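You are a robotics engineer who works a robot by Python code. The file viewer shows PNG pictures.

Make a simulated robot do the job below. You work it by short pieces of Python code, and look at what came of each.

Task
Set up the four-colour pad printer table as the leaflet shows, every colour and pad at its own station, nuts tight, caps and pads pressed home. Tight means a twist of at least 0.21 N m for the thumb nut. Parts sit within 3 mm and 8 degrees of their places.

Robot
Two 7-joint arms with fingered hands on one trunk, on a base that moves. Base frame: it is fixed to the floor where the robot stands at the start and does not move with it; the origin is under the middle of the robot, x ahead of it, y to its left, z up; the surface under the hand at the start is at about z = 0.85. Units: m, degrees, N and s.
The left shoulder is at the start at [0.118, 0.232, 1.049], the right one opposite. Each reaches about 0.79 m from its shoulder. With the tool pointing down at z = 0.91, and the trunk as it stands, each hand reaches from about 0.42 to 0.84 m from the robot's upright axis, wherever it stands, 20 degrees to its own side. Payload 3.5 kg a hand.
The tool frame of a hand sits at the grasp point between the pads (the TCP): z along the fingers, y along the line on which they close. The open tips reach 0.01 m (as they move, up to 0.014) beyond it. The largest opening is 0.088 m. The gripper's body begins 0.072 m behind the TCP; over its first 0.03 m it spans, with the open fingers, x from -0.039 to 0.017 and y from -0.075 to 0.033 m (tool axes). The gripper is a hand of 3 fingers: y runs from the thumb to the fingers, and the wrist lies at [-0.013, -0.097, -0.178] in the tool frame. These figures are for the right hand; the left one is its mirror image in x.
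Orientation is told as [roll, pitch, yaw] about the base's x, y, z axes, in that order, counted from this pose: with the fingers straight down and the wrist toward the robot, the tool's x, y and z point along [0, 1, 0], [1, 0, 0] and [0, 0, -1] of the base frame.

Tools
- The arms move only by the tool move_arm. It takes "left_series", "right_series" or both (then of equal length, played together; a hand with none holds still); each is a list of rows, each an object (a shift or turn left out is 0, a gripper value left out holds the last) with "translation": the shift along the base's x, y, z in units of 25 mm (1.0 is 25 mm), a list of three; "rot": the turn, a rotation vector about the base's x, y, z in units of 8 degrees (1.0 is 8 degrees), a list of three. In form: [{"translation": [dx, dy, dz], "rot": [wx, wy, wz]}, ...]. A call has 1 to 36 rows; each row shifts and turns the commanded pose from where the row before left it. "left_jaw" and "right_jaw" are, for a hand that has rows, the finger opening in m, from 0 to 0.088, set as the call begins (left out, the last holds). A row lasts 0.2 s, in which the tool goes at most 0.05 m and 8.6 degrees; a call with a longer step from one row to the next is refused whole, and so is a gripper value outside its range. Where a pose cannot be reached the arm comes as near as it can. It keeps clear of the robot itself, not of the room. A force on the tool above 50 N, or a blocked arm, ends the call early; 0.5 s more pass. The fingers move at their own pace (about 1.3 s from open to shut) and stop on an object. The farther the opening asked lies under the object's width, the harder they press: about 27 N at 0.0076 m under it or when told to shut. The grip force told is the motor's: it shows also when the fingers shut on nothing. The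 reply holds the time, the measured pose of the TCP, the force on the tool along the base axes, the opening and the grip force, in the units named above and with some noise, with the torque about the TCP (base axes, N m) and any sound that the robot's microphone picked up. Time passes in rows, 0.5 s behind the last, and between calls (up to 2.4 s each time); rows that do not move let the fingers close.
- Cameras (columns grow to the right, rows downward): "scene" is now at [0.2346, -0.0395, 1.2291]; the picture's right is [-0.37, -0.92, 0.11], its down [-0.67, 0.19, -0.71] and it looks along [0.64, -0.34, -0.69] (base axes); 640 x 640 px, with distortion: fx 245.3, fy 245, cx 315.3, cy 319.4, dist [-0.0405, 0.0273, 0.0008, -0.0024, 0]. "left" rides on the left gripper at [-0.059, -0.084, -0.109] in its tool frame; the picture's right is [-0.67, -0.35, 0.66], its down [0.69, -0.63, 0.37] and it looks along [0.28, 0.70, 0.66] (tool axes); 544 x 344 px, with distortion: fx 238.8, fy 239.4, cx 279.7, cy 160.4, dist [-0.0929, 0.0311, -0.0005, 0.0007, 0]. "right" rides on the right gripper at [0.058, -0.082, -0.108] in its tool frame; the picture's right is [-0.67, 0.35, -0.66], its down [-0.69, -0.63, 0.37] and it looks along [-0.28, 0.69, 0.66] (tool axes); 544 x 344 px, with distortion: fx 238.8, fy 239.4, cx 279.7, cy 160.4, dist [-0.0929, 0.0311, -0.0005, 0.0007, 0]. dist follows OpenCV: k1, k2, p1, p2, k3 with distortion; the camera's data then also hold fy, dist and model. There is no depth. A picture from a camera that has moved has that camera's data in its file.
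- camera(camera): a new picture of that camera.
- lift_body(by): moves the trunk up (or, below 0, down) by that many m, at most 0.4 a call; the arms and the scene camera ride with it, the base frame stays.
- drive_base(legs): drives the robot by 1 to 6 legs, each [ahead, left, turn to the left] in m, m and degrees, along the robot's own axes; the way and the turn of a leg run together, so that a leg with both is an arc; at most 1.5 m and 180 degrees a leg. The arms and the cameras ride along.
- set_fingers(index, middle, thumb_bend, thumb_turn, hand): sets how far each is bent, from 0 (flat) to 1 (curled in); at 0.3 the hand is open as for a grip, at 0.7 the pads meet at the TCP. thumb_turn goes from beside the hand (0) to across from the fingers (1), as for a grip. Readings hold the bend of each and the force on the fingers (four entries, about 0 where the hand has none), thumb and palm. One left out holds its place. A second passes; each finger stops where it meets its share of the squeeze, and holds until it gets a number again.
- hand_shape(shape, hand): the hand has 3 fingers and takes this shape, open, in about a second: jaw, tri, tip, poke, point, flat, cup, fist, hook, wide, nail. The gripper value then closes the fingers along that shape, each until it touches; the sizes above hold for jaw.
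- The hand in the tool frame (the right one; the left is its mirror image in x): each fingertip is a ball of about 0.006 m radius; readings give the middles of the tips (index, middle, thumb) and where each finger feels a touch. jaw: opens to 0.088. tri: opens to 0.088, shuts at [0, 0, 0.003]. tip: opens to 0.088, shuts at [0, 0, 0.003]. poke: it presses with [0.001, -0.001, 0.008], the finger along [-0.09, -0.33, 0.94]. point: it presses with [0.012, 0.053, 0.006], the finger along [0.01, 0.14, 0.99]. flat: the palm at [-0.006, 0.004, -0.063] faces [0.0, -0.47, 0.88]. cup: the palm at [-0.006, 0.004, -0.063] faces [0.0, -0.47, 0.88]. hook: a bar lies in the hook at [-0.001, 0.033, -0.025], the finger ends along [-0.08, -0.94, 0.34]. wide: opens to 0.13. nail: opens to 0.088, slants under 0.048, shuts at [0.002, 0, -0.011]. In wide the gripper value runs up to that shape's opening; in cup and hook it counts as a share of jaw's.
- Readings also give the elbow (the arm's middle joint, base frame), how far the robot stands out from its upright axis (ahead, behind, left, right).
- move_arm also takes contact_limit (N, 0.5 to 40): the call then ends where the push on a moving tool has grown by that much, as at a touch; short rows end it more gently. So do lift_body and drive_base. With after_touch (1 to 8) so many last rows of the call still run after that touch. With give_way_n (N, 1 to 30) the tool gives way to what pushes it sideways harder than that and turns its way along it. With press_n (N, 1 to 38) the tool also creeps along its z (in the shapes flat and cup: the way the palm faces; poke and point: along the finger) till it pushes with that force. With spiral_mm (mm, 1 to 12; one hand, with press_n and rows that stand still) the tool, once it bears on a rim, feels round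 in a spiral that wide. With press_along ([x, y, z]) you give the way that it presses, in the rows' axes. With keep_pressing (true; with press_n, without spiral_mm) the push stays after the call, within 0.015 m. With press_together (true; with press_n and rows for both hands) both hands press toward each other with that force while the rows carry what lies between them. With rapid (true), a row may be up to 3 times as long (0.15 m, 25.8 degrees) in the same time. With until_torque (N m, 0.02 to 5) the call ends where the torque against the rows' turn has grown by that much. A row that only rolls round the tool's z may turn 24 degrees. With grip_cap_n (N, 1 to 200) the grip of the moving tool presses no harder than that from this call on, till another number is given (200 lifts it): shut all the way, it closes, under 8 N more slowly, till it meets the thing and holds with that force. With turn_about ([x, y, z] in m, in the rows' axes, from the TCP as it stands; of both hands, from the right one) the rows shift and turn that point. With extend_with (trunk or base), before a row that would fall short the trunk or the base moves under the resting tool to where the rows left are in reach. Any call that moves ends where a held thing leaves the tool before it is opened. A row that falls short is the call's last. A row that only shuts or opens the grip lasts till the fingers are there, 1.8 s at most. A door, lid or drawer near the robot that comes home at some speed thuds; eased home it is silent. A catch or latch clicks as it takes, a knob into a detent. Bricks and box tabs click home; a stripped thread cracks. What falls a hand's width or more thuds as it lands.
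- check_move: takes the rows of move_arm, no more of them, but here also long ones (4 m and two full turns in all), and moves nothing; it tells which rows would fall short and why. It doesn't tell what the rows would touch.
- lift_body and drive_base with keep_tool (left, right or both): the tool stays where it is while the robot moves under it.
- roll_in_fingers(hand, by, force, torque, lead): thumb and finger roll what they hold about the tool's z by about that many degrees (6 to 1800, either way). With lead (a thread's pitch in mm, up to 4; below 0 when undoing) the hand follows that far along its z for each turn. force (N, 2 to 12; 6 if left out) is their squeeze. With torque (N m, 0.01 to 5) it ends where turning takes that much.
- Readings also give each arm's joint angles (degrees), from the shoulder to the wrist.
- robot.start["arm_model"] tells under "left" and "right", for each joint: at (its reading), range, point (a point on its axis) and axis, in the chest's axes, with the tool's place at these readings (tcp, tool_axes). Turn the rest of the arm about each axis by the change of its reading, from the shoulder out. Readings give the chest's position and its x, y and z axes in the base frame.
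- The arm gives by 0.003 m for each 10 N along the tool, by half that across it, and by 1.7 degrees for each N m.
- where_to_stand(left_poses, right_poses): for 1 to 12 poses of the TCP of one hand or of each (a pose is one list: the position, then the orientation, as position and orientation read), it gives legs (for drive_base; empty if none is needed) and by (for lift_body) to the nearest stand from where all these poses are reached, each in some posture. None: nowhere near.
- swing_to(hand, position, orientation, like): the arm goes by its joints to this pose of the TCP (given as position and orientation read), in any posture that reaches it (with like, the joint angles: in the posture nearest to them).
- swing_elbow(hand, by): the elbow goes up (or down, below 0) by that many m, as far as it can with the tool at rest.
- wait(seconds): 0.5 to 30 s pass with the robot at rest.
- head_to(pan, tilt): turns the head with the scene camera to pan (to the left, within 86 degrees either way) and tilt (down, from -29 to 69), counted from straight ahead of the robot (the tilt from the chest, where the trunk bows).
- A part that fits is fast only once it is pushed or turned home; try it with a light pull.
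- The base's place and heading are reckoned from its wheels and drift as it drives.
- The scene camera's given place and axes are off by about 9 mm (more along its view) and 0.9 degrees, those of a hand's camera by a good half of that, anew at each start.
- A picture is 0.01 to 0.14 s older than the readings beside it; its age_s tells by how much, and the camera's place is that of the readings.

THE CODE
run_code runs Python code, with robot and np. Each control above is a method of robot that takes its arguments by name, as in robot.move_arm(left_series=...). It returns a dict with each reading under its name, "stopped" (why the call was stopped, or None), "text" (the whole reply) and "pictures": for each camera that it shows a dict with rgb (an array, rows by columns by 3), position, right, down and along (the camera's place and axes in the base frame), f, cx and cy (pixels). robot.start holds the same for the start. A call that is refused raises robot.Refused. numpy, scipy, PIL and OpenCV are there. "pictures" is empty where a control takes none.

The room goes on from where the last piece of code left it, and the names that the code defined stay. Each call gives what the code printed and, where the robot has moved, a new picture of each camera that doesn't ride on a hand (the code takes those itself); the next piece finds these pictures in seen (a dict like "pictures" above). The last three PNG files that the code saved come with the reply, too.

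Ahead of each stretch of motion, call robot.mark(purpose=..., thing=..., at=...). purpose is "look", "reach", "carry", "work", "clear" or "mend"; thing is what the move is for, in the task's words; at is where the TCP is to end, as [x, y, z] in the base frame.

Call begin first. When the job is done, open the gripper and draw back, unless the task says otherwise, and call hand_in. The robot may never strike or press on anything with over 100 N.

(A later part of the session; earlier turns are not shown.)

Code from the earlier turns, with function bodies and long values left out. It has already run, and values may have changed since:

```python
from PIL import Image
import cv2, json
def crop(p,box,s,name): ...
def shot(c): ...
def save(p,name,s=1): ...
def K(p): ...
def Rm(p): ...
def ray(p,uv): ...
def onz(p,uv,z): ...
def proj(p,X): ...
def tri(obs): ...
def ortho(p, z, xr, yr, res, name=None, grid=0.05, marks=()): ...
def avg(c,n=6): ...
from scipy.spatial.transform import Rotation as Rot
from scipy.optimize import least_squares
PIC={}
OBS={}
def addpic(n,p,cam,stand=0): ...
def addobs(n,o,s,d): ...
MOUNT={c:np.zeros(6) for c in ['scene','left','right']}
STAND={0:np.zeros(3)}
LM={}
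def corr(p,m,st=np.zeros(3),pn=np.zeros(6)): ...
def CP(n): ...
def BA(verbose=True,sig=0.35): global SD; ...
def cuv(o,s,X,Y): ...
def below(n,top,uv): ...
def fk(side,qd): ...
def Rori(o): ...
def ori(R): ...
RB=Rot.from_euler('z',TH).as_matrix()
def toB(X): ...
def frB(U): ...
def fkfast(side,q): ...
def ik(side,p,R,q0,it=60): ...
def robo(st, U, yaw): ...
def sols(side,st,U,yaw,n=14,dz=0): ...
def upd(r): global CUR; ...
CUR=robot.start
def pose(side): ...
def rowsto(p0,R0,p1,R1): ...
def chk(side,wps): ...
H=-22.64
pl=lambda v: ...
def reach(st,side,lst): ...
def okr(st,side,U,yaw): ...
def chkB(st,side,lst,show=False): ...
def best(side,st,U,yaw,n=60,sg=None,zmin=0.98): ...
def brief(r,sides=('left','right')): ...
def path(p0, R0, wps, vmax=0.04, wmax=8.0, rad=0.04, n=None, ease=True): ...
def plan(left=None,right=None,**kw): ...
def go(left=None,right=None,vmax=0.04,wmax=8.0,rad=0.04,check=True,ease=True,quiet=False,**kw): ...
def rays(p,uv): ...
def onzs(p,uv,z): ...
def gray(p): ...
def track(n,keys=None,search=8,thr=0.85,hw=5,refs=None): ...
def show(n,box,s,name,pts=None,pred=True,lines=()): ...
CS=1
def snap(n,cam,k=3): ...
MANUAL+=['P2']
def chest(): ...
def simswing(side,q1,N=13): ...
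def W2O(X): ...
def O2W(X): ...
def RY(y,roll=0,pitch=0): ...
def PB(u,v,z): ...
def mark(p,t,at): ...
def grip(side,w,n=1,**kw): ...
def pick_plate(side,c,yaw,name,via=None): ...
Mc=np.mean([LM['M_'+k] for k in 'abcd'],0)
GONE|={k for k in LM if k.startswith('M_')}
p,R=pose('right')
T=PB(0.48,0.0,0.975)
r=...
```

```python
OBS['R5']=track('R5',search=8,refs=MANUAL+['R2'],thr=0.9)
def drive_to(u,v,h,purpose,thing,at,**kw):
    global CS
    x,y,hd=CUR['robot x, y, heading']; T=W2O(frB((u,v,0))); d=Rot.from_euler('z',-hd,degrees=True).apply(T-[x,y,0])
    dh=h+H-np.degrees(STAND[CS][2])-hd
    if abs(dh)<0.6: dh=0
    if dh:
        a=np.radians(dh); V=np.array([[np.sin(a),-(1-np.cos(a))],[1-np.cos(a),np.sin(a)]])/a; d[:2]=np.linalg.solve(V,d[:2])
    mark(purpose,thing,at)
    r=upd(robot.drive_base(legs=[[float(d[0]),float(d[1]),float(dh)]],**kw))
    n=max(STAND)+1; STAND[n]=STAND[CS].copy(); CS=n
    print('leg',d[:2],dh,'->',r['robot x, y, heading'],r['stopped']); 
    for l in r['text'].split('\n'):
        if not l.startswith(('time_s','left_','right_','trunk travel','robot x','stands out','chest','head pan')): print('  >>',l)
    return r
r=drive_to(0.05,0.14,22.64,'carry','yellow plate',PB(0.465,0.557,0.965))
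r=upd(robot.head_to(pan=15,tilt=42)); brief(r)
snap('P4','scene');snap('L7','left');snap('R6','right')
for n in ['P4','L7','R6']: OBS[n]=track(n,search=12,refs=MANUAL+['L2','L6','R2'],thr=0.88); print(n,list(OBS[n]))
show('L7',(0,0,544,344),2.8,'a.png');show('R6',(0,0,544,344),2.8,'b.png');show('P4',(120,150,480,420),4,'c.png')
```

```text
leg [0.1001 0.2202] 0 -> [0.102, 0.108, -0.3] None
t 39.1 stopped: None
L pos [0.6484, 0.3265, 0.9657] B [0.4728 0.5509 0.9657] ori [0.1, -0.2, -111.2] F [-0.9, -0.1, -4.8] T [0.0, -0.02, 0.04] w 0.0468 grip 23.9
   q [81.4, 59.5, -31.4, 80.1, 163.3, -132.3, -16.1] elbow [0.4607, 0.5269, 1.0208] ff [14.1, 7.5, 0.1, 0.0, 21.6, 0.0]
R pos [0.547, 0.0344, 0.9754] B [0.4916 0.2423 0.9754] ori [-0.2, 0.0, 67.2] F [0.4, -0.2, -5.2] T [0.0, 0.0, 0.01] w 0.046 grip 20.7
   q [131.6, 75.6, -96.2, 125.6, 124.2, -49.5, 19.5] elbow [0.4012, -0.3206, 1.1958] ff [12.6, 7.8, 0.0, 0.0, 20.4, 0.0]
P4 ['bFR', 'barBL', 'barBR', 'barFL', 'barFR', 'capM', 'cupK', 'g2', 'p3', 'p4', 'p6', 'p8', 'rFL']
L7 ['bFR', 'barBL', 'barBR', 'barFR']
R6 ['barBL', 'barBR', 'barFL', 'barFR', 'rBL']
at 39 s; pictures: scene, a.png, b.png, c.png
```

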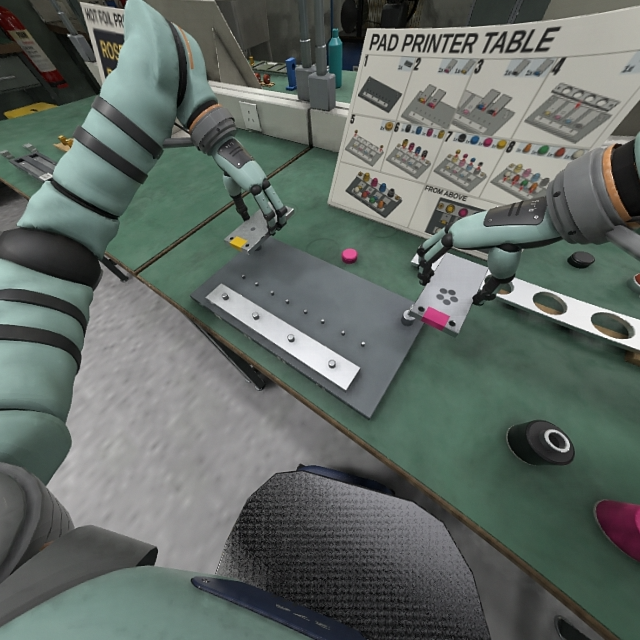

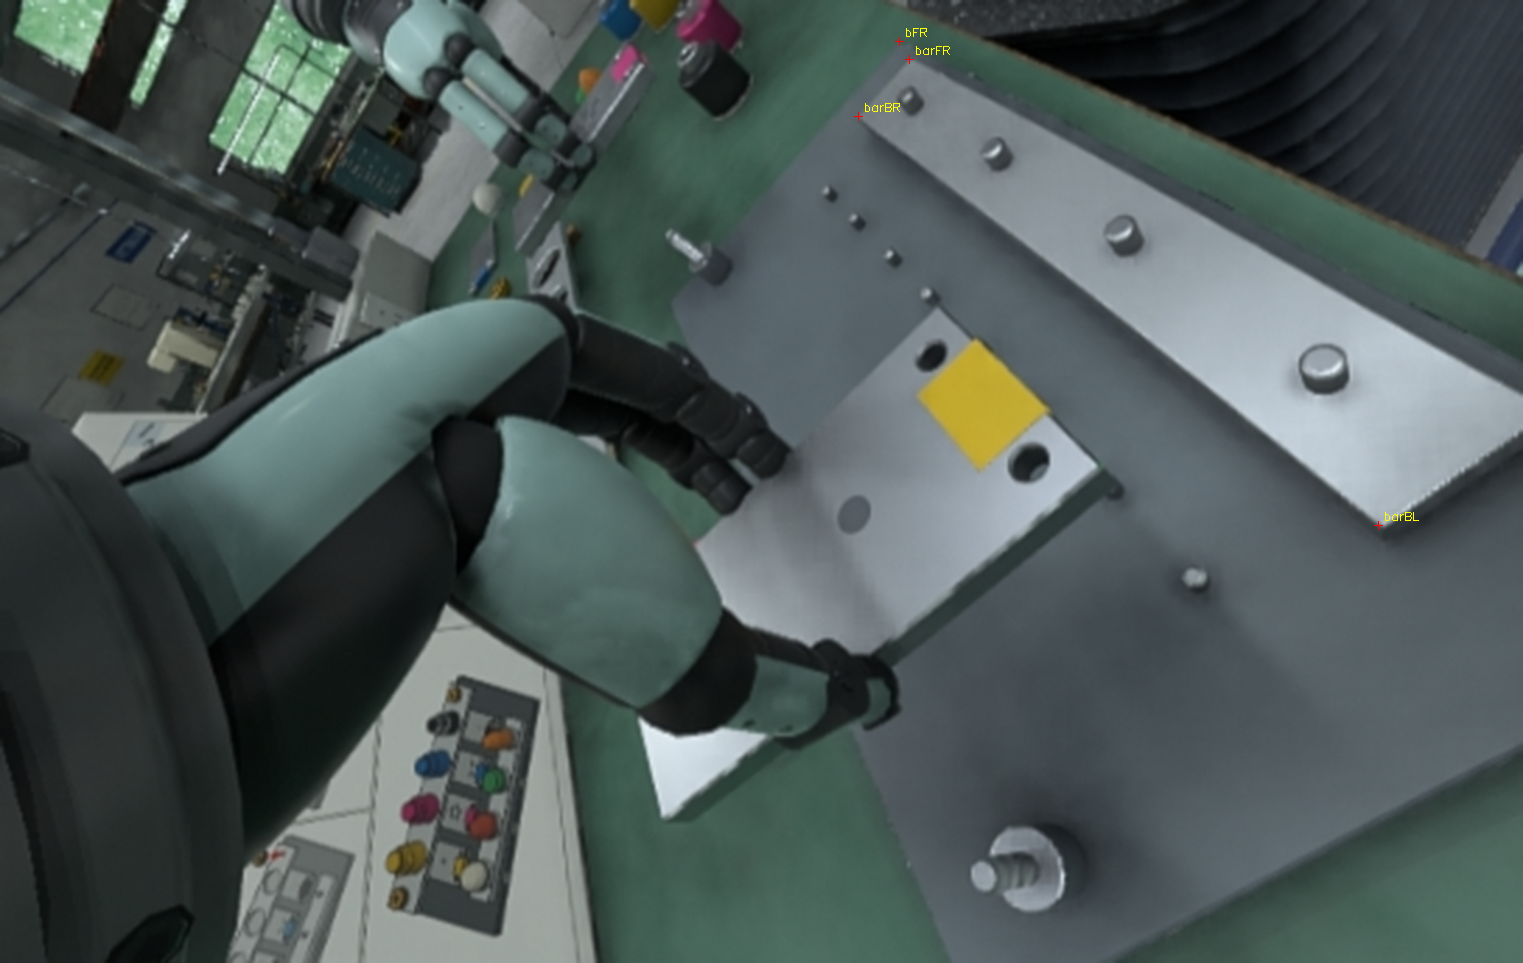

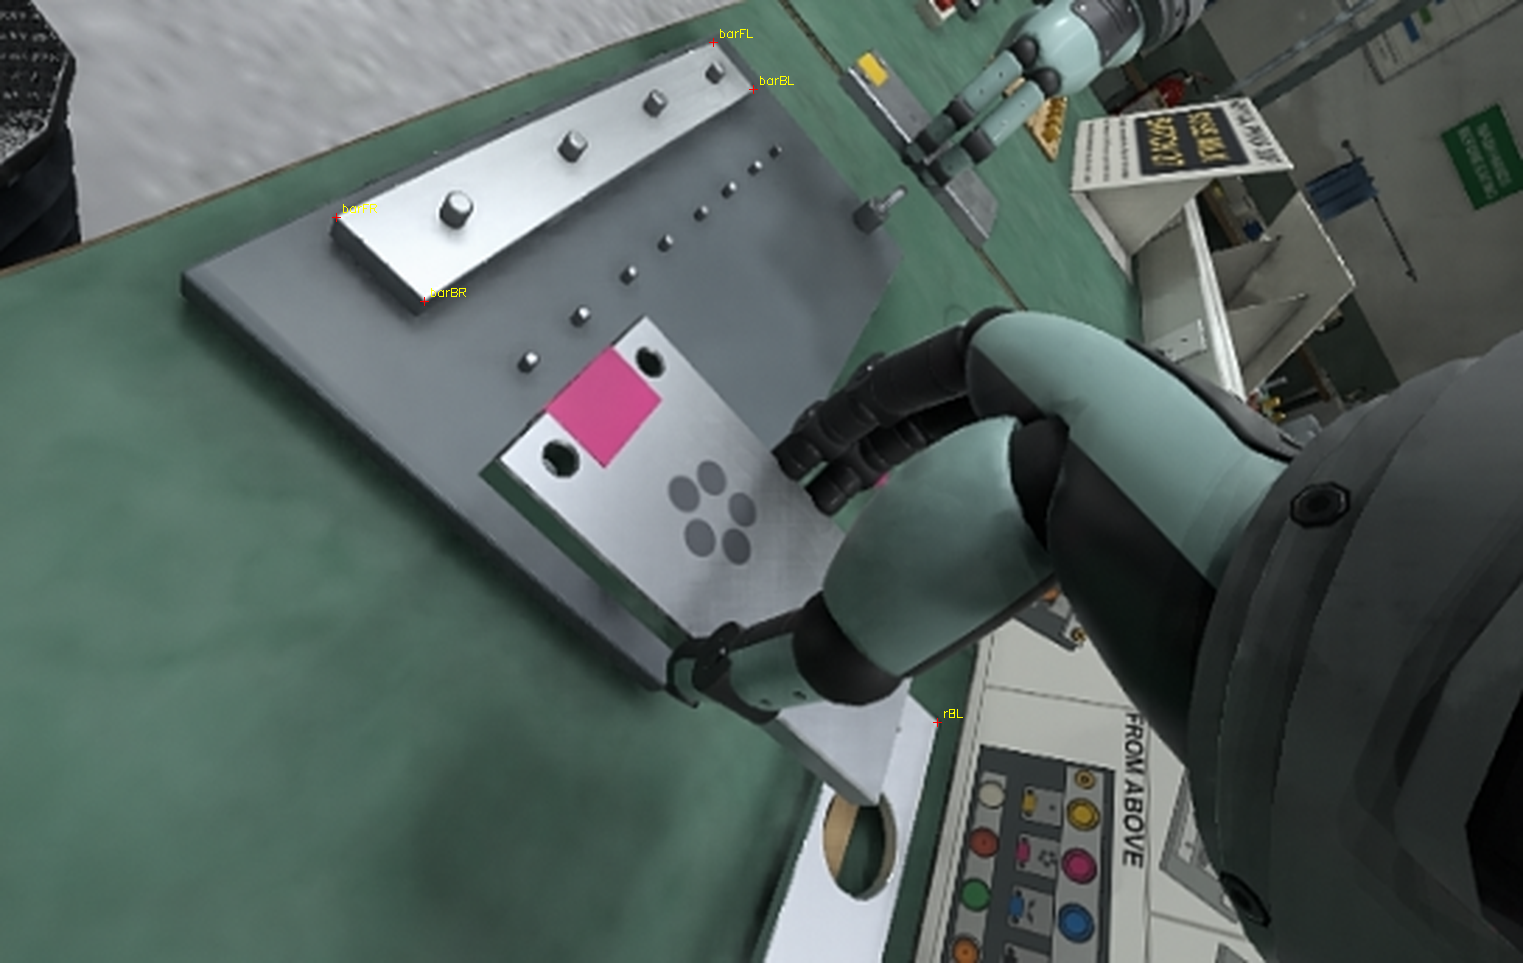

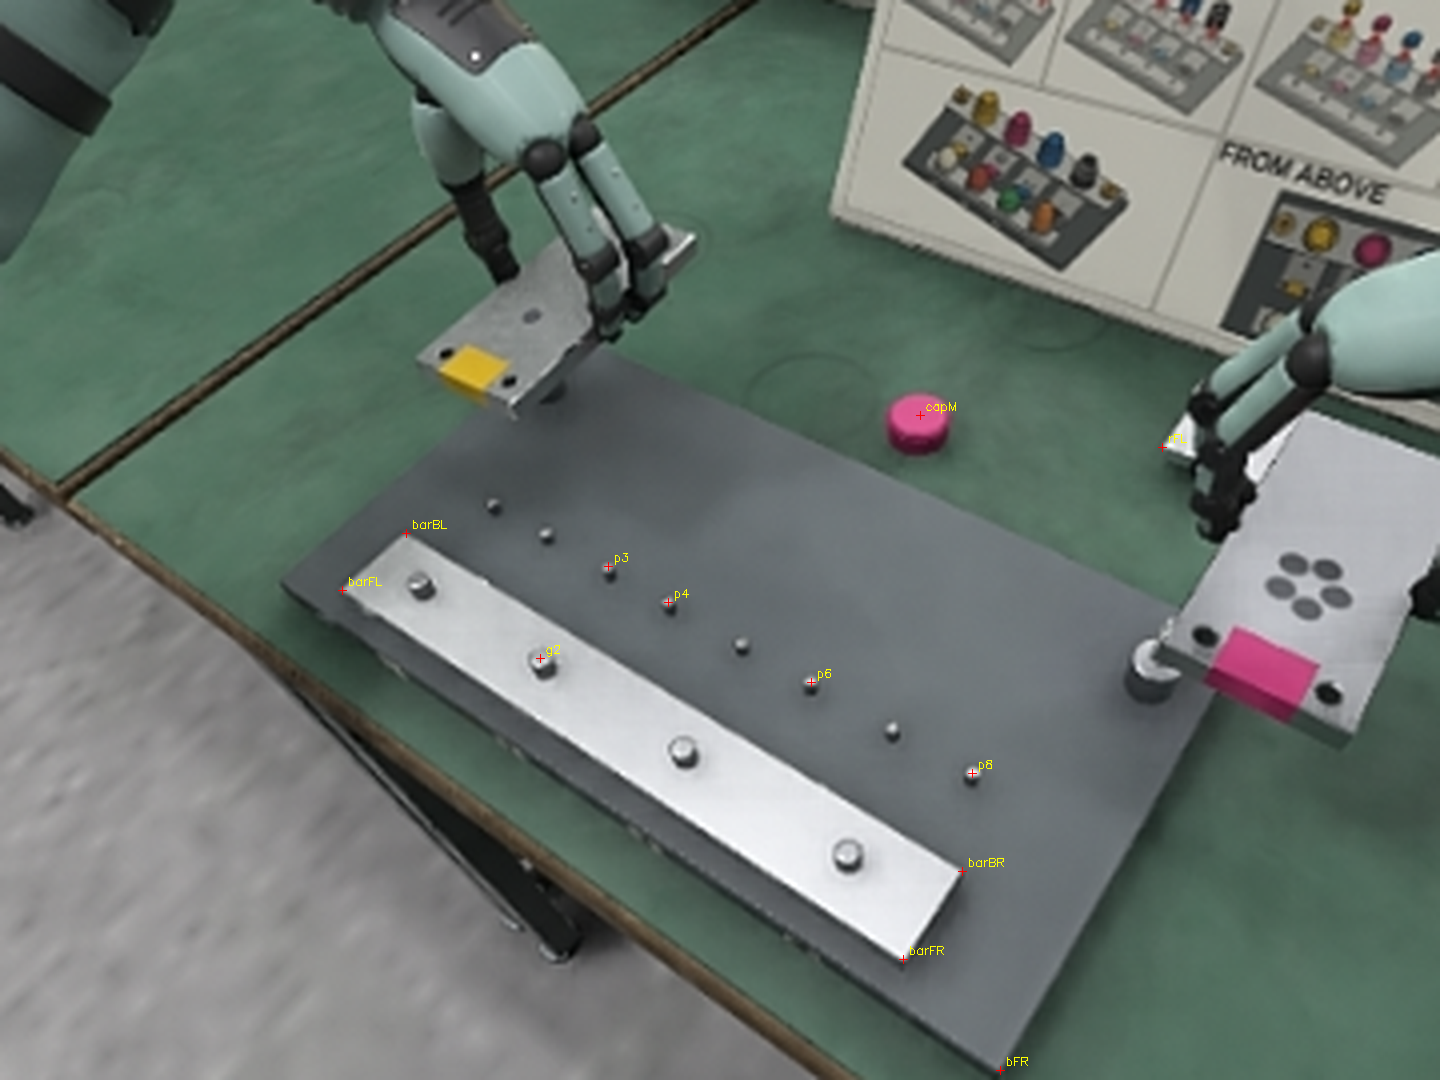

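```python
addobs('L7',(0,0),2.8,dict(p1=(1195,577),p5=(927,293),p6=(890,255),p7=(854,218),p8=(827,190),g1=(1324,361),g2=(1121,227),g3=(993,146),g4=(906,94),sL=(985,875),sR=(672,235)))
addobs('R6',(0,0),2.8,dict(p8=(531,358),p7=(584,312),p6=(632,270),p5=(668,239),p4=(704,210),p3=(732,186),p2=(757,164),g4=(460,202),g3=(577,139),g2=(659,97),g1=(719,68),sL=(901,191),bFR=(181,273)))
addobs('P4',(120,150),4,dict(p1=(491,503),p2=(545,532),p5=(740,641),p7=(891,727),g1=(417,580),g3=(682,747),g4=(848,850),bFL=(279,582)))
BA()
for k in LM:
    if k[0] in 'psg' or k[:2] in('bB','bF','ba'): print(k,toB(LM[k]),(SD[k]*1000).round(1))
crop(PIC['L7']['p'],(300,90,520,240),7,'a.png')
crop(PIC['R6']['p'],(140,50,300,200),8,'b.png')
crop(PIC['L6']['p'],(370,120,500,300),7,'c.png')
```

```text
scene [-3.0262 -1.9121 -3.7656] [0.2639 0.1429 1.0389] sd [0.5454 0.6808 0.7223] [0.0768 0.0759 0.0762]
left [ 1.2794  2.1681 -1.4365] [-0.5255 -0.0606 -0.0753] sd [0.574  0.4385 0.5777] [0.08   0.0728 0.0737]
right [  2.417    4.7555 -15.1088] [ 0.2943 -0.3281 -0.2392] sd [0.6643 0.5707 0.7025] [0.0737 0.0707 0.069 ]
stand 1 [0.1797 1.2756] 0.031102014608966003
stand 2 [-1.3487 -0.9642] 0.08237080563152414
P0 rms 0.31 [] [ 0.  -0.1  0.1] [-0.01  0.02 -0.01]
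P1 rms 0.36 [] [ 0.2 -0.1 -0.1] [ 0.01  0.02 -0.01]
L0 rms 0.29 [] [-0.4 -0.1  0.2] [ 0.01  0.09 -0.08]
R0 rms 0.39 [('Y_d', np.float64(0.9))] [ 0.1  0.3 -0.1] [ 0.09  0.06 -0.02]
P2 rms 0.34 [] [-0.1  0.1 -0. ] [ 0.01 -0.    0.01]
L1 rms 0.28 [] [-0.1 -0.   0.3] [ 0.02  0.03 -0.06]
R1 rms 0.31 [] [-0.6  0.1  0.7] [0.   0.02 0.08]
L2 rms 0.34 [] [ 1.  -0.1 -0.2] [-0.04 -0.14 -0.02]
L3 rms 0.35 [] [-0.5  0.1 -0.3] [-0.07  0.05  0.08]
L6 rms 0.37 [] [ 0.2 -0.1  0.1] [-0.12  0.03  0.05]
R2 rms 0.32 [] [-0.7 -0.2  0.6] [-0.05 -0.01 -0.01]
R3 rms 0.16 [] [ 0.9  0.5 -0.3] [ 0.07 -0.06 -0.01]
R5 rms 0.36 [] [ 0.3 -0.3 -0.3] [0.   0.03 0.  ]
P4 rms 0.26 [] [-0.1  0.2  0.1] [ 0.02 -0.05 -0.02]
L7 rms 0.29 [] [-0.  -0.4 -0.1] [-0.08 -0.07  0.08]
R6 rms 0.36 [] [ 0.1  0.2 -0.3] [ 0.01 -0.05  0.02]
bBL [0.5333 0.6373 0.8652] [1.3 1.1 0.8]
bBR [0.5357 0.2487 0.865 ] [0.5 0.6 0.8]
bFL [0.3252 0.6366 0.8652] [0.9 1.  0.8]
bFR [0.3262 0.2484 0.8655] [0.5 0.5 0.8]
barBL [0.3756 0.5921 0.8784] [0.7 0.7 0.8]
barBR [0.3758 0.293  0.8781] [0.5 0.5 0.8]
barFL [0.336  0.5927 0.8781] [0.8 0.9 0.8]
barFR [0.3368 0.2933 0.878 ] [0.5 0.5 0.8]
g1 [0.3557 0.5573 0.8872] [0.7 0.7 0.8]
g2 [0.3556 0.4813 0.8873] [0.6 0.6 0.8]
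g3 [0.3557 0.4051 0.8874] [0.6 0.6 0.8]
g4 [0.3556 0.3292 0.8873] [0.5 0.5 0.8]
p1 [0.4137 0.5755 0.8731] [0.7 0.7 0.8]
p2 [0.4141 0.5397 0.8731] [0.8 0.8 0.8]
p3 [0.4141 0.4995 0.8732] [0.7 0.7 0.8]
p4 [0.414  0.4634 0.8731] [0.6 0.6 0.8]
p5 [0.4139 0.4234 0.8731] [0.6 0.6 0.8]
p6 [0.4138 0.3872 0.873 ] [0.5 0.5 0.8]
p7 [0.414  0.3472 0.8731] [0.5 0.5 0.8]
p8 [0.414  0.3111 0.8732] [0.5 0.5 0.8]
sL [0.4918 0.6131 0.9071] [0.8 0.8 0.8]
sR [0.4921 0.2733 0.9074] [0.5 0.5 0.7]
at 39 s; pictures: a.png, b.png, c.png
```

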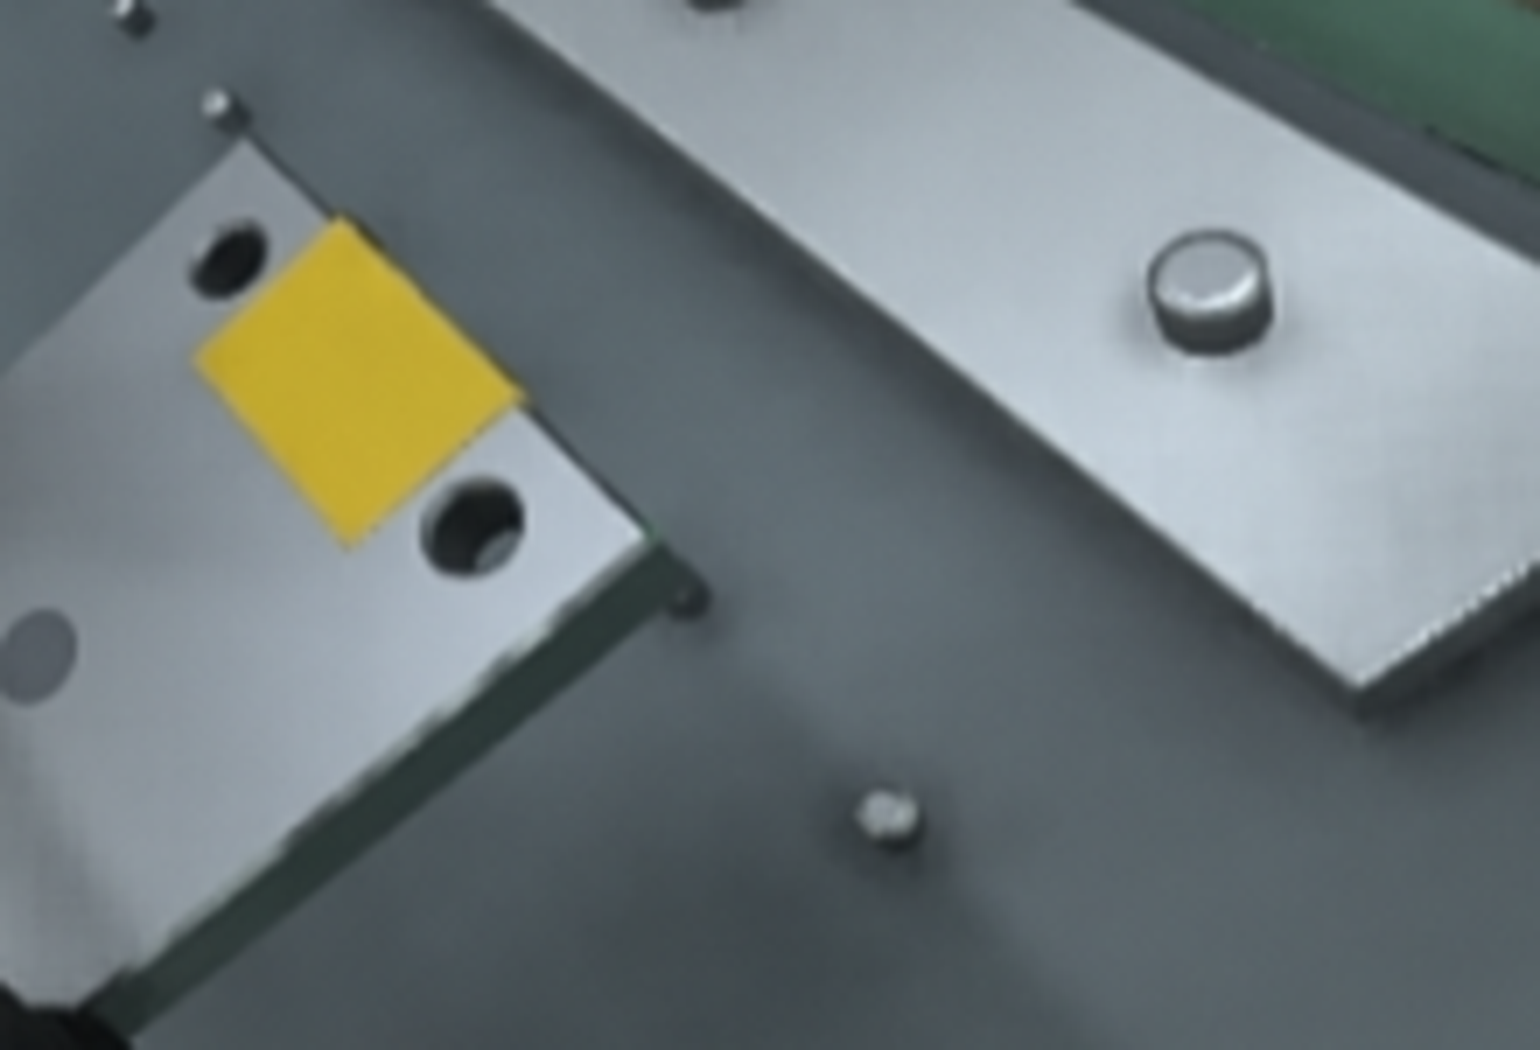

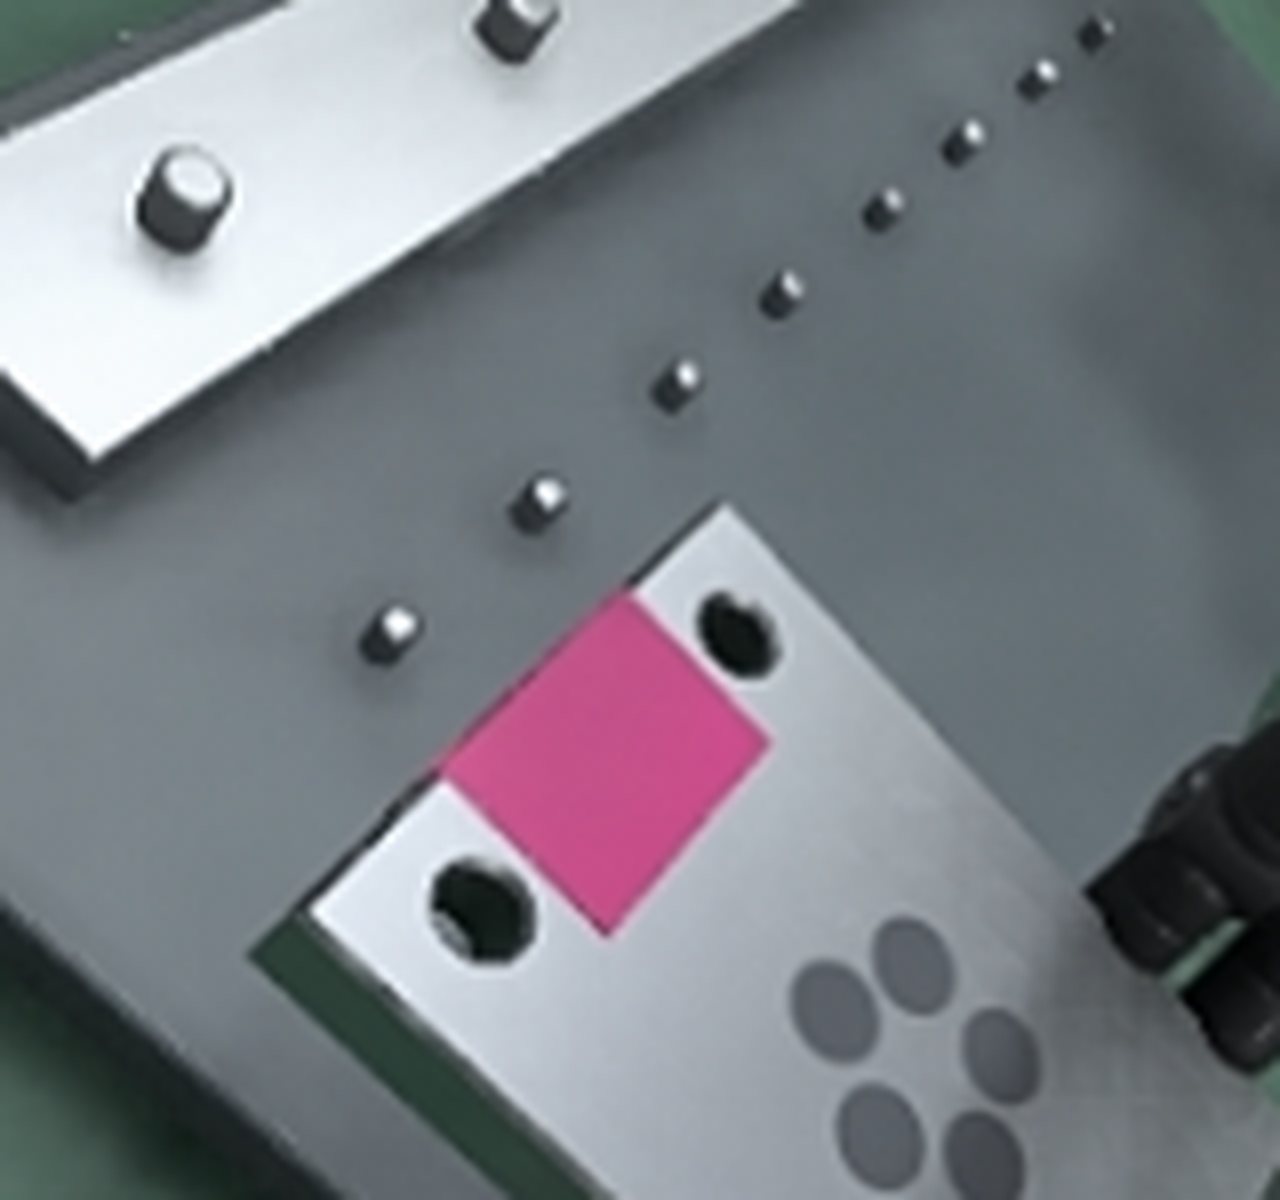

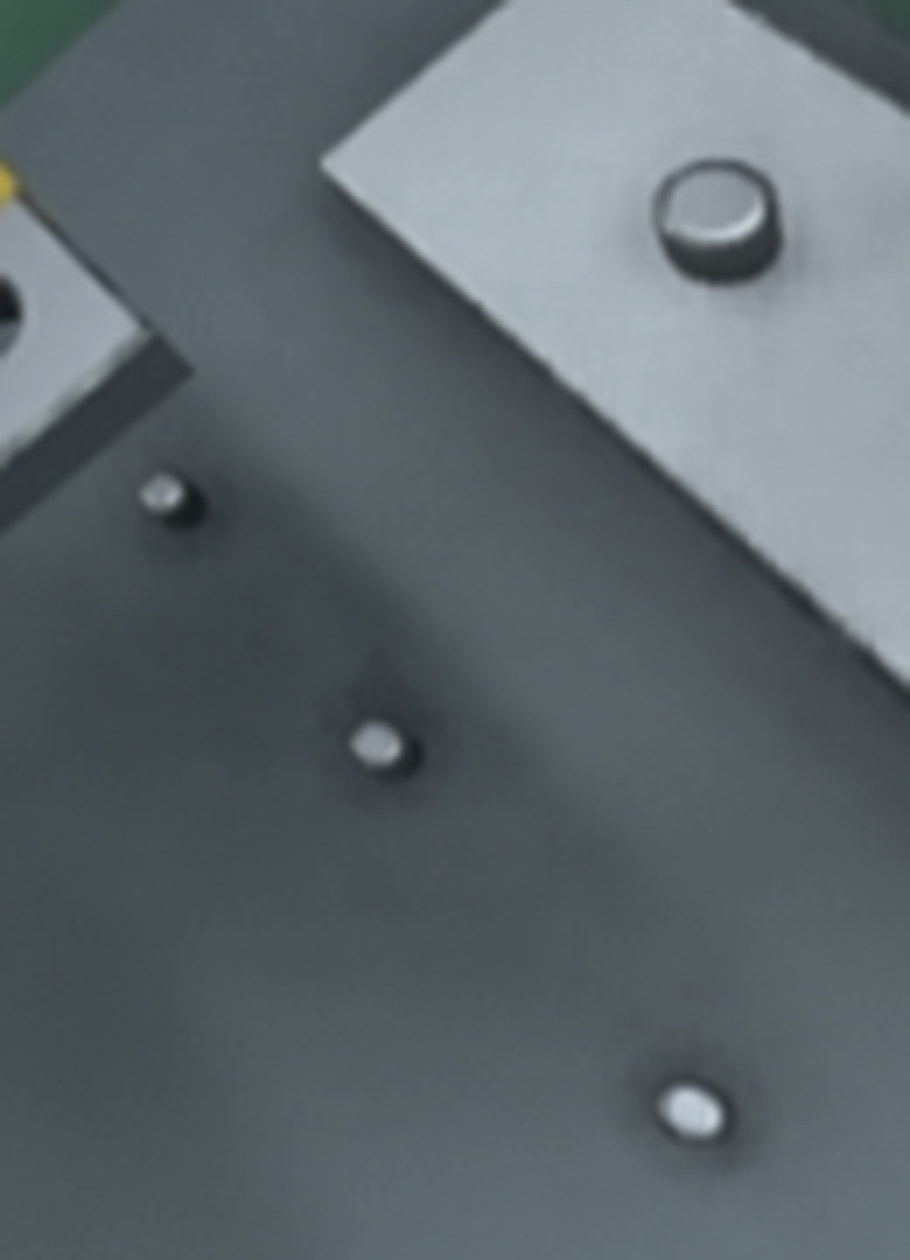

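```python
def seg(a,b,n=12,m=0.08):
    a=np.array(a,float);b=np.array(b,float); t=np.linspace(m,1-m,n)[:,None]; return np.c_[a+(b-a)*t,np.tile((b-a)/np.linalg.norm(b-a),(n,1))]
def circ(c,r,n=16,a0=0,a1=360):
    t=np.radians(np.linspace(a0,a1,n,endpoint=(a1-a0)<360)); return np.c_[c[0]+r*np.cos(t),c[1]+r*np.sin(t),np.full(n,c[2]),-np.sin(t),np.cos(t),np.zeros(n)]
def edges(q,S,w,pol=None,mask=None,gmin=6):
    # S: Nx6 world points + tangents -> image point, normal, offset to the best edge, strength
    uv=proj(q,S[:,:3]); t=proj(q,S[:,:3]+1e-4*S[:,3:6])-uv; t/=np.linalg.norm(t,axis=1)[:,None]+1e-12; nr=np.c_[-t[:,1],t[:,0]]
    img=q['rgb'].astype(np.float32); s=np.arange(-w-1,w+1.01,0.25); prof=0
    for o in (-0.7,0,0.7):
        G=uv[:,None,:]+nr[:,None,:]*s[None,:,None]+o*t[:,None,:]
        prof=prof+cv2.remap(img,G[...,0].astype(np.float32),G[...,1].astype(np.float32),cv2.INTER_CUBIC,borderMode=cv2.BORDER_REPLICATE)/3
    d=(prof[:,4:]-prof[:,:-4]); g=np.sqrt((d**2).mean(2)); sc=s[2:-2]
    if pol is not None: 
        sg=np.sign(d.mean(2)); g=np.where((pol[:,None]==0)|(sg==pol[:,None]),g,0)
    gw=g*np.exp(-0.5*(sc/(w*1.0))**2); i=gw[:,1:-1].argmax(1)+1; k=np.arange(len(i))
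    for _ in range(3):
        i=np.clip(i+np.where(g[k,i+1]>g[k,i],1,np.where(g[k,i-1]>g[k,i],-1,0)),1,g.shape[1]-2)
    den=g[k,i-1]-2*g[k,i]+g[k,i+1]; off=sc[i]+0.25*np.clip(np.where(den<-1e-6,(g[k,i-1]-g[k,i+1])/(2*np.minimum(den,-1e-6)),0),-1,1)
    h,W=img.shape[:2]; ok=(g[k,i]>gmin)&(uv[:,0]>2)&(uv[:,0]<W-3)&(uv[:,1]>2)&(uv[:,1]<h-3)&(np.abs(off)<=w)
    if mask is not None: ok&=~mask[np.clip(uv[:,1].round().astype(int),0,h-1),np.clip(uv[:,0].round().astype(int),0,W-1)]
    return uv,nr,off,ok
def fit(cams,model,x0,sd,ws=(5,3,2,1.5),masks=None,sig=0.25,info=True,extra=None):
    # model(x) -> Nx6 world samples (or list per camera); priors sd around x0
    x=np.array(x0,float); x0=x.copy(); sd=np.array(sd,float)
    M=lambda x:(lambda m:m if isinstance(m,list) else [m]*len(cams))(model(x))
    for w in ws:
        T=[]
        for j,(q,S) in enumerate(zip(cams,M(x))):
            uv,nr,off,ok=edges(q,S,w,mask=None if masks is None else masks[j]); T.append((uv+nr*off[:,None],nr,ok))
        def res(y):
            xx=x0+y*sd
            return np.concatenate([(((proj(q,S[:,:3])-t)*nr).sum(1))[ok]/sig for q,S,(t,nr,ok) in zip(cams,M(xx),T)]+[y]+([extra(xx)] if extra else []))
        s=least_squares(res,(x-x0)/sd,loss='cauchy',f_scale=max(1.5,w)); x=x0+s.x*sd
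    C=np.linalg.pinv(s.jac.T@s.jac); n=sum(t[2].sum() for t in T); e=s.fun[:n]*sig
    global LASTFIT; LASTFIT=dict(T=T,S=M(x),cams=cams,sd=np.sqrt(np.diag(C))*sd,n=n,med=np.median(np.abs(e)))
    if info: print('  fit n=%d/%d med %.2f px, inl %.2f'%(n,sum(len(t[2]) for t in T),np.median(np.abs(e)),(np.abs(e)<0.6).mean()),'sd',LASTFIT['sd'])
    return x
def showfit(j,name,s=None,pad=18,box=None,extra=None):
    q=LASTFIT['cams'][j]; uv=proj(q,LASTFIT['S'][j][:,:3]); t,nr,ok=LASTFIT['T'][j]; h,w=q['rgb'].shape[:2]
    if box is None:
        u=uv[ok] if ok.any() else uv
        box=(max(0,int(u[:,0].min())-pad),max(0,int(u[:,1].min())-pad),min(w,int(u[:,0].max())+pad),min(h,int(u[:,1].max())+pad))
    s=s or max(1,min(10,int(1000/max(box[2]-box[0],box[3]-box[1]))))
    im=Image.fromarray(q['rgb']).crop(box); im=np.array(im.resize((im.width*s,im.height*s),Image.LANCZOS))
    f=lambda a:(int(round((a[0]-box[0]+0.5)*s-0.5)),int(round((a[1]-box[1]+0.5)*s-0.5)))
    for a,o in zip(uv,ok): 
        if abs(a[0])<2000: cv2.circle(im,f(a),2 if s>4 else 1,(255,0,0) if o else (0,120,255),-1)
    if extra is not None:
        for a in proj(q,extra[:,:3]): 
            if abs(a[0])<2000: cv2.circle(im,f(a),1,(0,255,0),-1)
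    if name: Image.fromarray(im).save(name)
    return im
def xf(S,p,R): return np.c_[S[:,:3]@R.T+p,S[:,3:6]@R.T]
def RZ(d): return Rot.from_euler('z',d,degrees=True).as_matrix()
def handmask(side,q):
    m=np.zeros((344,544),np.uint8)
    P=np.array([(0,400),(120,470),(330,330),(520,285),(590,310),(700,340),(800,440),(790,480),(735,525),(700,520),(690,535),(735,600),(830,630),(890,650),(910,700),(880,745),(790,760),(770,745),(690,745),(630,715),(450,610),(250,860),(250,963),(0,963)])/2.8
    if side=='right': P=np.array([(1523,320),(1290,450),(1130,330),(1000,298),(950,330),(860,350),(765,450),(790,490),(830,525),(845,525),(812,580),(730,615),(680,635),(655,670),(680,715),(770,735),(790,715),(870,712),(1050,590),(1180,770),(1250,963),(1523,963)])/2.8
    cv2.fillPoly(m,[P.round().astype(np.int32)],1); return m>0
HM={s:handmask(s,None) for s in ('left','right')}
def plate_model(d=None):
    x0,x1,hw,tx0,tx1,tw,hr=PD if d is None else d
    return np.vstack([circ((0,0.018,0),hr,14),circ((0,-0.018,0),hr,14),
      seg((tx0,tw,0.0003),(tx1,tw,0.0003),8,0.15),seg((tx0,-tw,0.0003),(tx1,-tw,0.0003),8,0.15),seg((tx1,-tw,0.0003),(tx1,tw,0.0003),10,0.12),
      seg((x0,hw,0),(x1,hw,0),40,0.02),seg((x0,-hw,0),(x1,-hw,0),40,0.02),seg((x1,-hw,0),(x1,hw,0),24,0.03),seg((x0,-hw,0),(x0,-tw,0),6,0.15),seg((x0,hw,0),(x0,tw,0),6,0.15)])
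PD=np.array([-0.008,0.111,0.0275,-0.008,0.009,0.0115,0.0037])
for n,side,o,yw in [('L3','left',(LM['Y_h1']+LM['Y_h2'])/2,H+180),('R3','right',(LM['M_h1']+LM['M_h2'])/2,H-1.6)]:
    f=lambda x:xf(plate_model(x[3:]),np.r_[x[:2],0.86],RZ(x[2]))
    x=fit([CP(n)],f,np.r_[o[:2],yw,PD],[.003,.003,2]+[.002]*7,masks=[HM[side]]); print(x[:3],x[3:]*1000)
    showfit(0,n+'.png')
```

```text
fit n=113/170 med 0.07 px, inl 0.96 sd [0.     0.     0.0415 0.0001 0.0001 0.     0.002  0.0001 0.0001 0.    ]
[  0.5364  -0.0308 157.0734] [ -8.3724 110.345   27.4353  -7.9947   7.9891  12.6777   3.8514]
  fit n=125/170 med 0.15 px, inl 0.96 sd [0.0001 0.     0.0637 0.0001 0.0001 0.0001 0.002  0.0001 0.0001 0.    ]
[  0.3197  -0.5357 -24.3893] [ -8.4426 110.4602  27.4072  -8.0079   7.8302  12.6587   3.9646]
at 39 s; pictures: L3.png, R3.png
```

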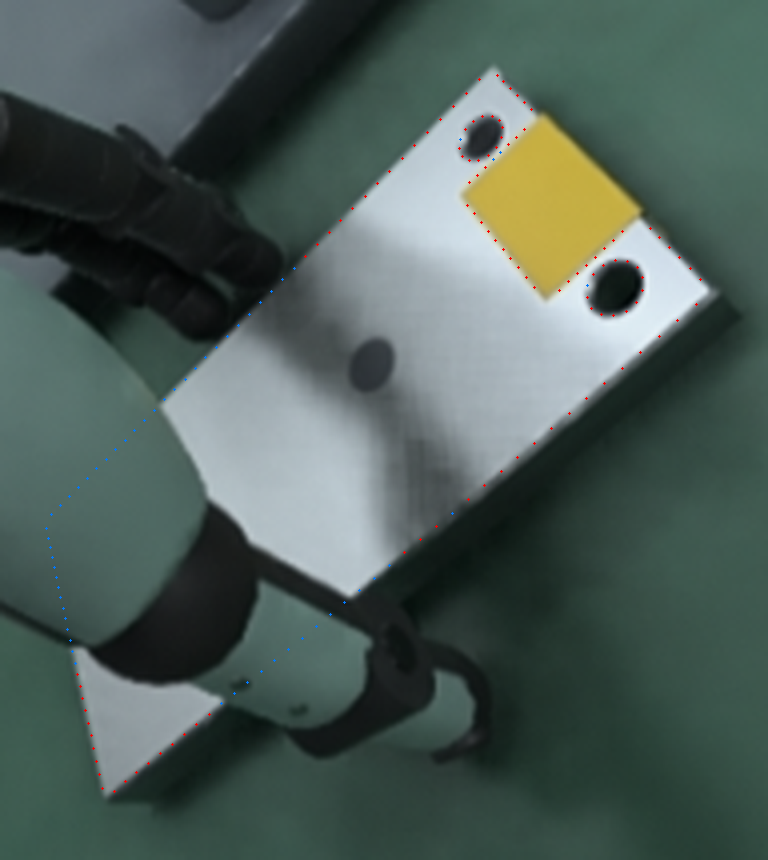

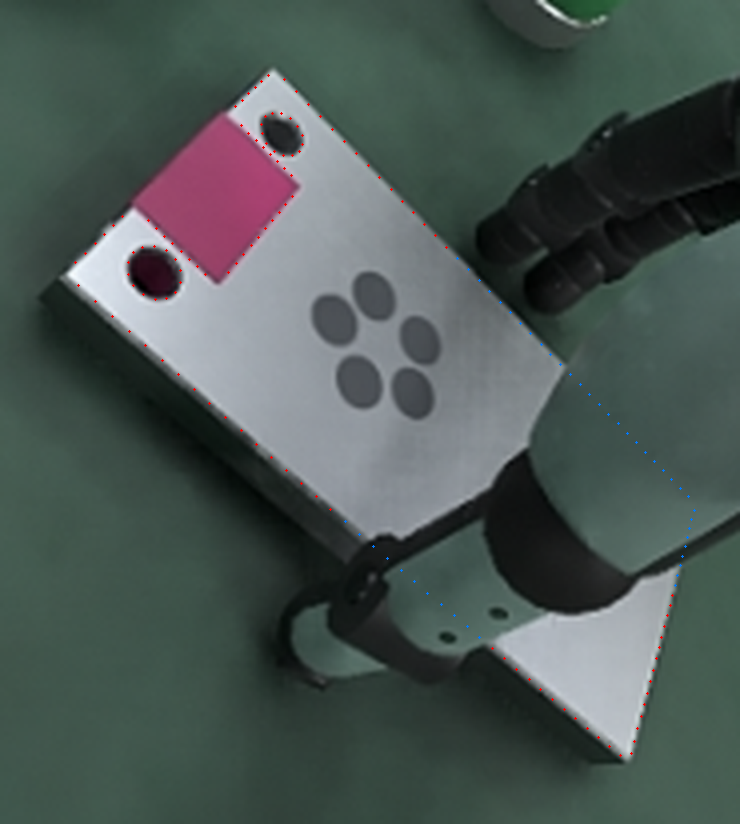

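```python
PD=np.array([-0.0084,0.1104,0.02742,-0.008,0.0079,0.01267,0.0039])
PAIRS={'left':[],'right':[]}
def addpair(s,q):
    p,R=pose(s); PAIRS[s].append((R.T@(q['position']-p),Rm(q)@R))
addpair('left',PIC['L7']['p']); addpair('right',PIC['R6']['p'])
PAIRS['left'].append((np.array([-0.0577,-0.0849,-0.1085]),np.array([[-0.6698,-0.3481,0.6559],[0.6861,-0.628,0.3673],[0.284,0.6961,0.6594]])))
PAIRS['right'].append((np.array([0.0583,-0.0805,-0.1069]),np.array([[-0.6688,0.3493,-0.6563],[-0.686,-0.6303,0.3636],[-0.2866,0.6933,0.6612]])))
for s in PAIRS: print(s,PAIRS[s][0])
NOMP={'left':np.array([-0.059,-0.084,-0.109]),'right':np.array([0.058,-0.082,-0.108])}
def nomR(s): return Rot.from_matrix([m for _,m in PAIRS[s]]).mean().as_matrix()
def toolW(n,q=None):
    # tool pose (world) that belongs to the corrected hand picture n
    d=PIC[n]; s=d['cam']; q=q or CP(n); m=MOUNT[s]
    Rg=(Rm(q).T@Rot.from_rotvec(m[3:]).as_matrix().T).T; pg=np.array(q['position'])-Rg.T@m[:3]
    R=Rg.T@nomR(s); return pg-R@NOMP[s],R
def fit_held(n,others=(),x0=None,name=None):
    s=PIC[n]['cam']; p,R=toolW(n); sg=1 if s=='right' else -1
    R0=np.array([[-sg,0,0],[0,sg,0],[0,0,-1.]]).T; t0=np.array([sg*0.051,-0.001,0.0005])
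    def T(x): return p+R@(t0+x[:3]), R@Rot.from_rotvec(np.radians(x[3:])).as_matrix()@R0
    x=fit([CP(n)]+[CP(o) for o in others],lambda x:xf(plate_model(),*T(x)),np.zeros(6) if x0 is None else x0,[.003]*3+[3]*3,masks=[HM[s]]+[None]*len(others),ws=(6,4,2.5,1.5,1.5))
    if name: showfit(0,name)
    P,Q=T(x); print('  in tool',((t0+x[:3])*1000).round(2),x[3:].round(2),' world B',toB(P).round(4),'rpy',Rot.from_matrix(RB.T@Q).as_euler('xyz',degrees=True).round(2))
    return P,Q,x
for n in ['L4','L5','L6','L7','R4','R5','R6']: 
    print(n); fit_held(n,name=(n+'.png' if n in('L7','R6') else None))
NOM={'p%d'%(2*i+1+j):(0,0.114-0.076*i+(0.018 if j==0 else -0.018),0.873) for i in range(4) for j in range(2)}
NOM.update({'g%d'%(i+1):(-0.058,0.114-0.076*i,0.887) for i in range(4)}); NOM.update(sL=(0.078,0.17,0.907),sR=(0.078,-0.17,0.907))
def fit_base():
    A=np.array([NOM[k] for k in NOM]);Bm=np.array([LM[k] for k in NOM])
    s=least_squares(lambda x:(A@RZ(x[3]).T+x[:3]-Bm).ravel()*1000,[0.55,0.25,0,H]); print('base',toB(s.x[:3]),s.x[3]-H,'res',np.abs(s.fun).max().round(2)); return s.x
BASE=fit_base()
for k in ['barBL','barBR','barFL','barFR','bFL','bFR','bBL','bBR']: print(k,(LM[k]-BASE[:3])@RZ(BASE[3]))
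```

```text
left (array([-0.0573, -0.0839, -0.1065]), array([[-0.6694, -0.3507,  0.6549],
       [ 0.6868, -0.6282,  0.3656],
       [ 0.2832,  0.6945,  0.6614]]))
right (array([ 0.0587, -0.0822, -0.107 ]), array([[-0.6714,  0.3472, -0.6548],
       [-0.6839, -0.6306,  0.3669],
       [-0.2855,  0.6942,  0.6608]]))
L4
  fit n=115/170 med 0.06 px, inl 0.99 sd [0.     0.0001 0.0002 0.1316 0.118  0.0692]
  in tool [-51.66  -1.17  -0.06] [-0.09  0.3  -0.18]  world B [0.5067 0.1757 0.8604] rpy [  -0.05   -0.18 -179.74]
L5
  fit n=116/170 med 0.08 px, inl 0.96 sd [0.     0.0001 0.0002 0.1371 0.1199 0.0692]
  in tool [-51.68  -1.74   0.8 ] [-0.19  0.76  0.13]  world B [0.5068 0.1747 0.8891] rpy [ -0.23  -0.69 179.87]
L6
  fit n=98/170 med 0.11 px, inl 0.92 sd [0.     0.0002 0.0003 0.1961 0.1344 0.0774]
  in tool [-51.27  -2.25   1.27] [-0.21  0.37  0.19]  world B [0.4111 0.3122 0.9622] rpy [-0.44 -0.57  1.47]
L7
  fit n=103/170 med 0.09 px, inl 0.96 sd [0.     0.0002 0.0002 0.1557 0.1333 0.0748]
  in tool [-52.01  -1.87   2.75] [-0.5   1.43  0.11]  world B [0.4212 0.5503 0.9603] rpy [-0.67 -1.62  1.47]
R4
  fit n=125/170 med 0.15 px, inl 0.92 sd [0.     0.0002 0.0002 0.1644 0.1349 0.0824]
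  in tool [49.25 -2.33 -1.34] [0.47 0.46 0.31]  world B [ 0.5015 -0.3719  0.86  ] rpy [-0.29  0.55 -1.8 ]
R5
  fit n=125/170 med 0.17 px, inl 0.96 sd [0.     0.0002 0.0002 0.1652 0.1352 0.0809]
  in tool [49.29 -2.37 -1.54] [0.48 2.71 0.42]  world B [0.4301 0.001  0.9752] rpy [-0.42  2.64 -0.46]
R6
  fit n=122/170 med 0.17 px, inl 0.93 sd [0.     0.0002 0.0002 0.17   0.1332 0.0813]
  in tool [49.29 -2.46 -1.64] [0.55 2.8  0.46]  world B [0.4404 0.2394 0.9757] rpy [-0.47  2.65 -0.57]
base [0.4139 0.4433 0.0002] 0.019456239109633344 res 0.35
barBL [-0.0382  0.1488  0.8782]
barBR [-0.0382 -0.1503  0.8779]
barFL [-0.0778  0.1494  0.8779]
barFR [-0.0771 -0.15    0.8778]
bFL [-0.0886  0.1933  0.8651]
bFR [-0.0878 -0.1948  0.8653]
bBL [0.1195 0.194  0.865 ]
bBR [ 0.1217 -0.1947  0.8648]
at 39 s; pictures: L7.png, R6.png
```

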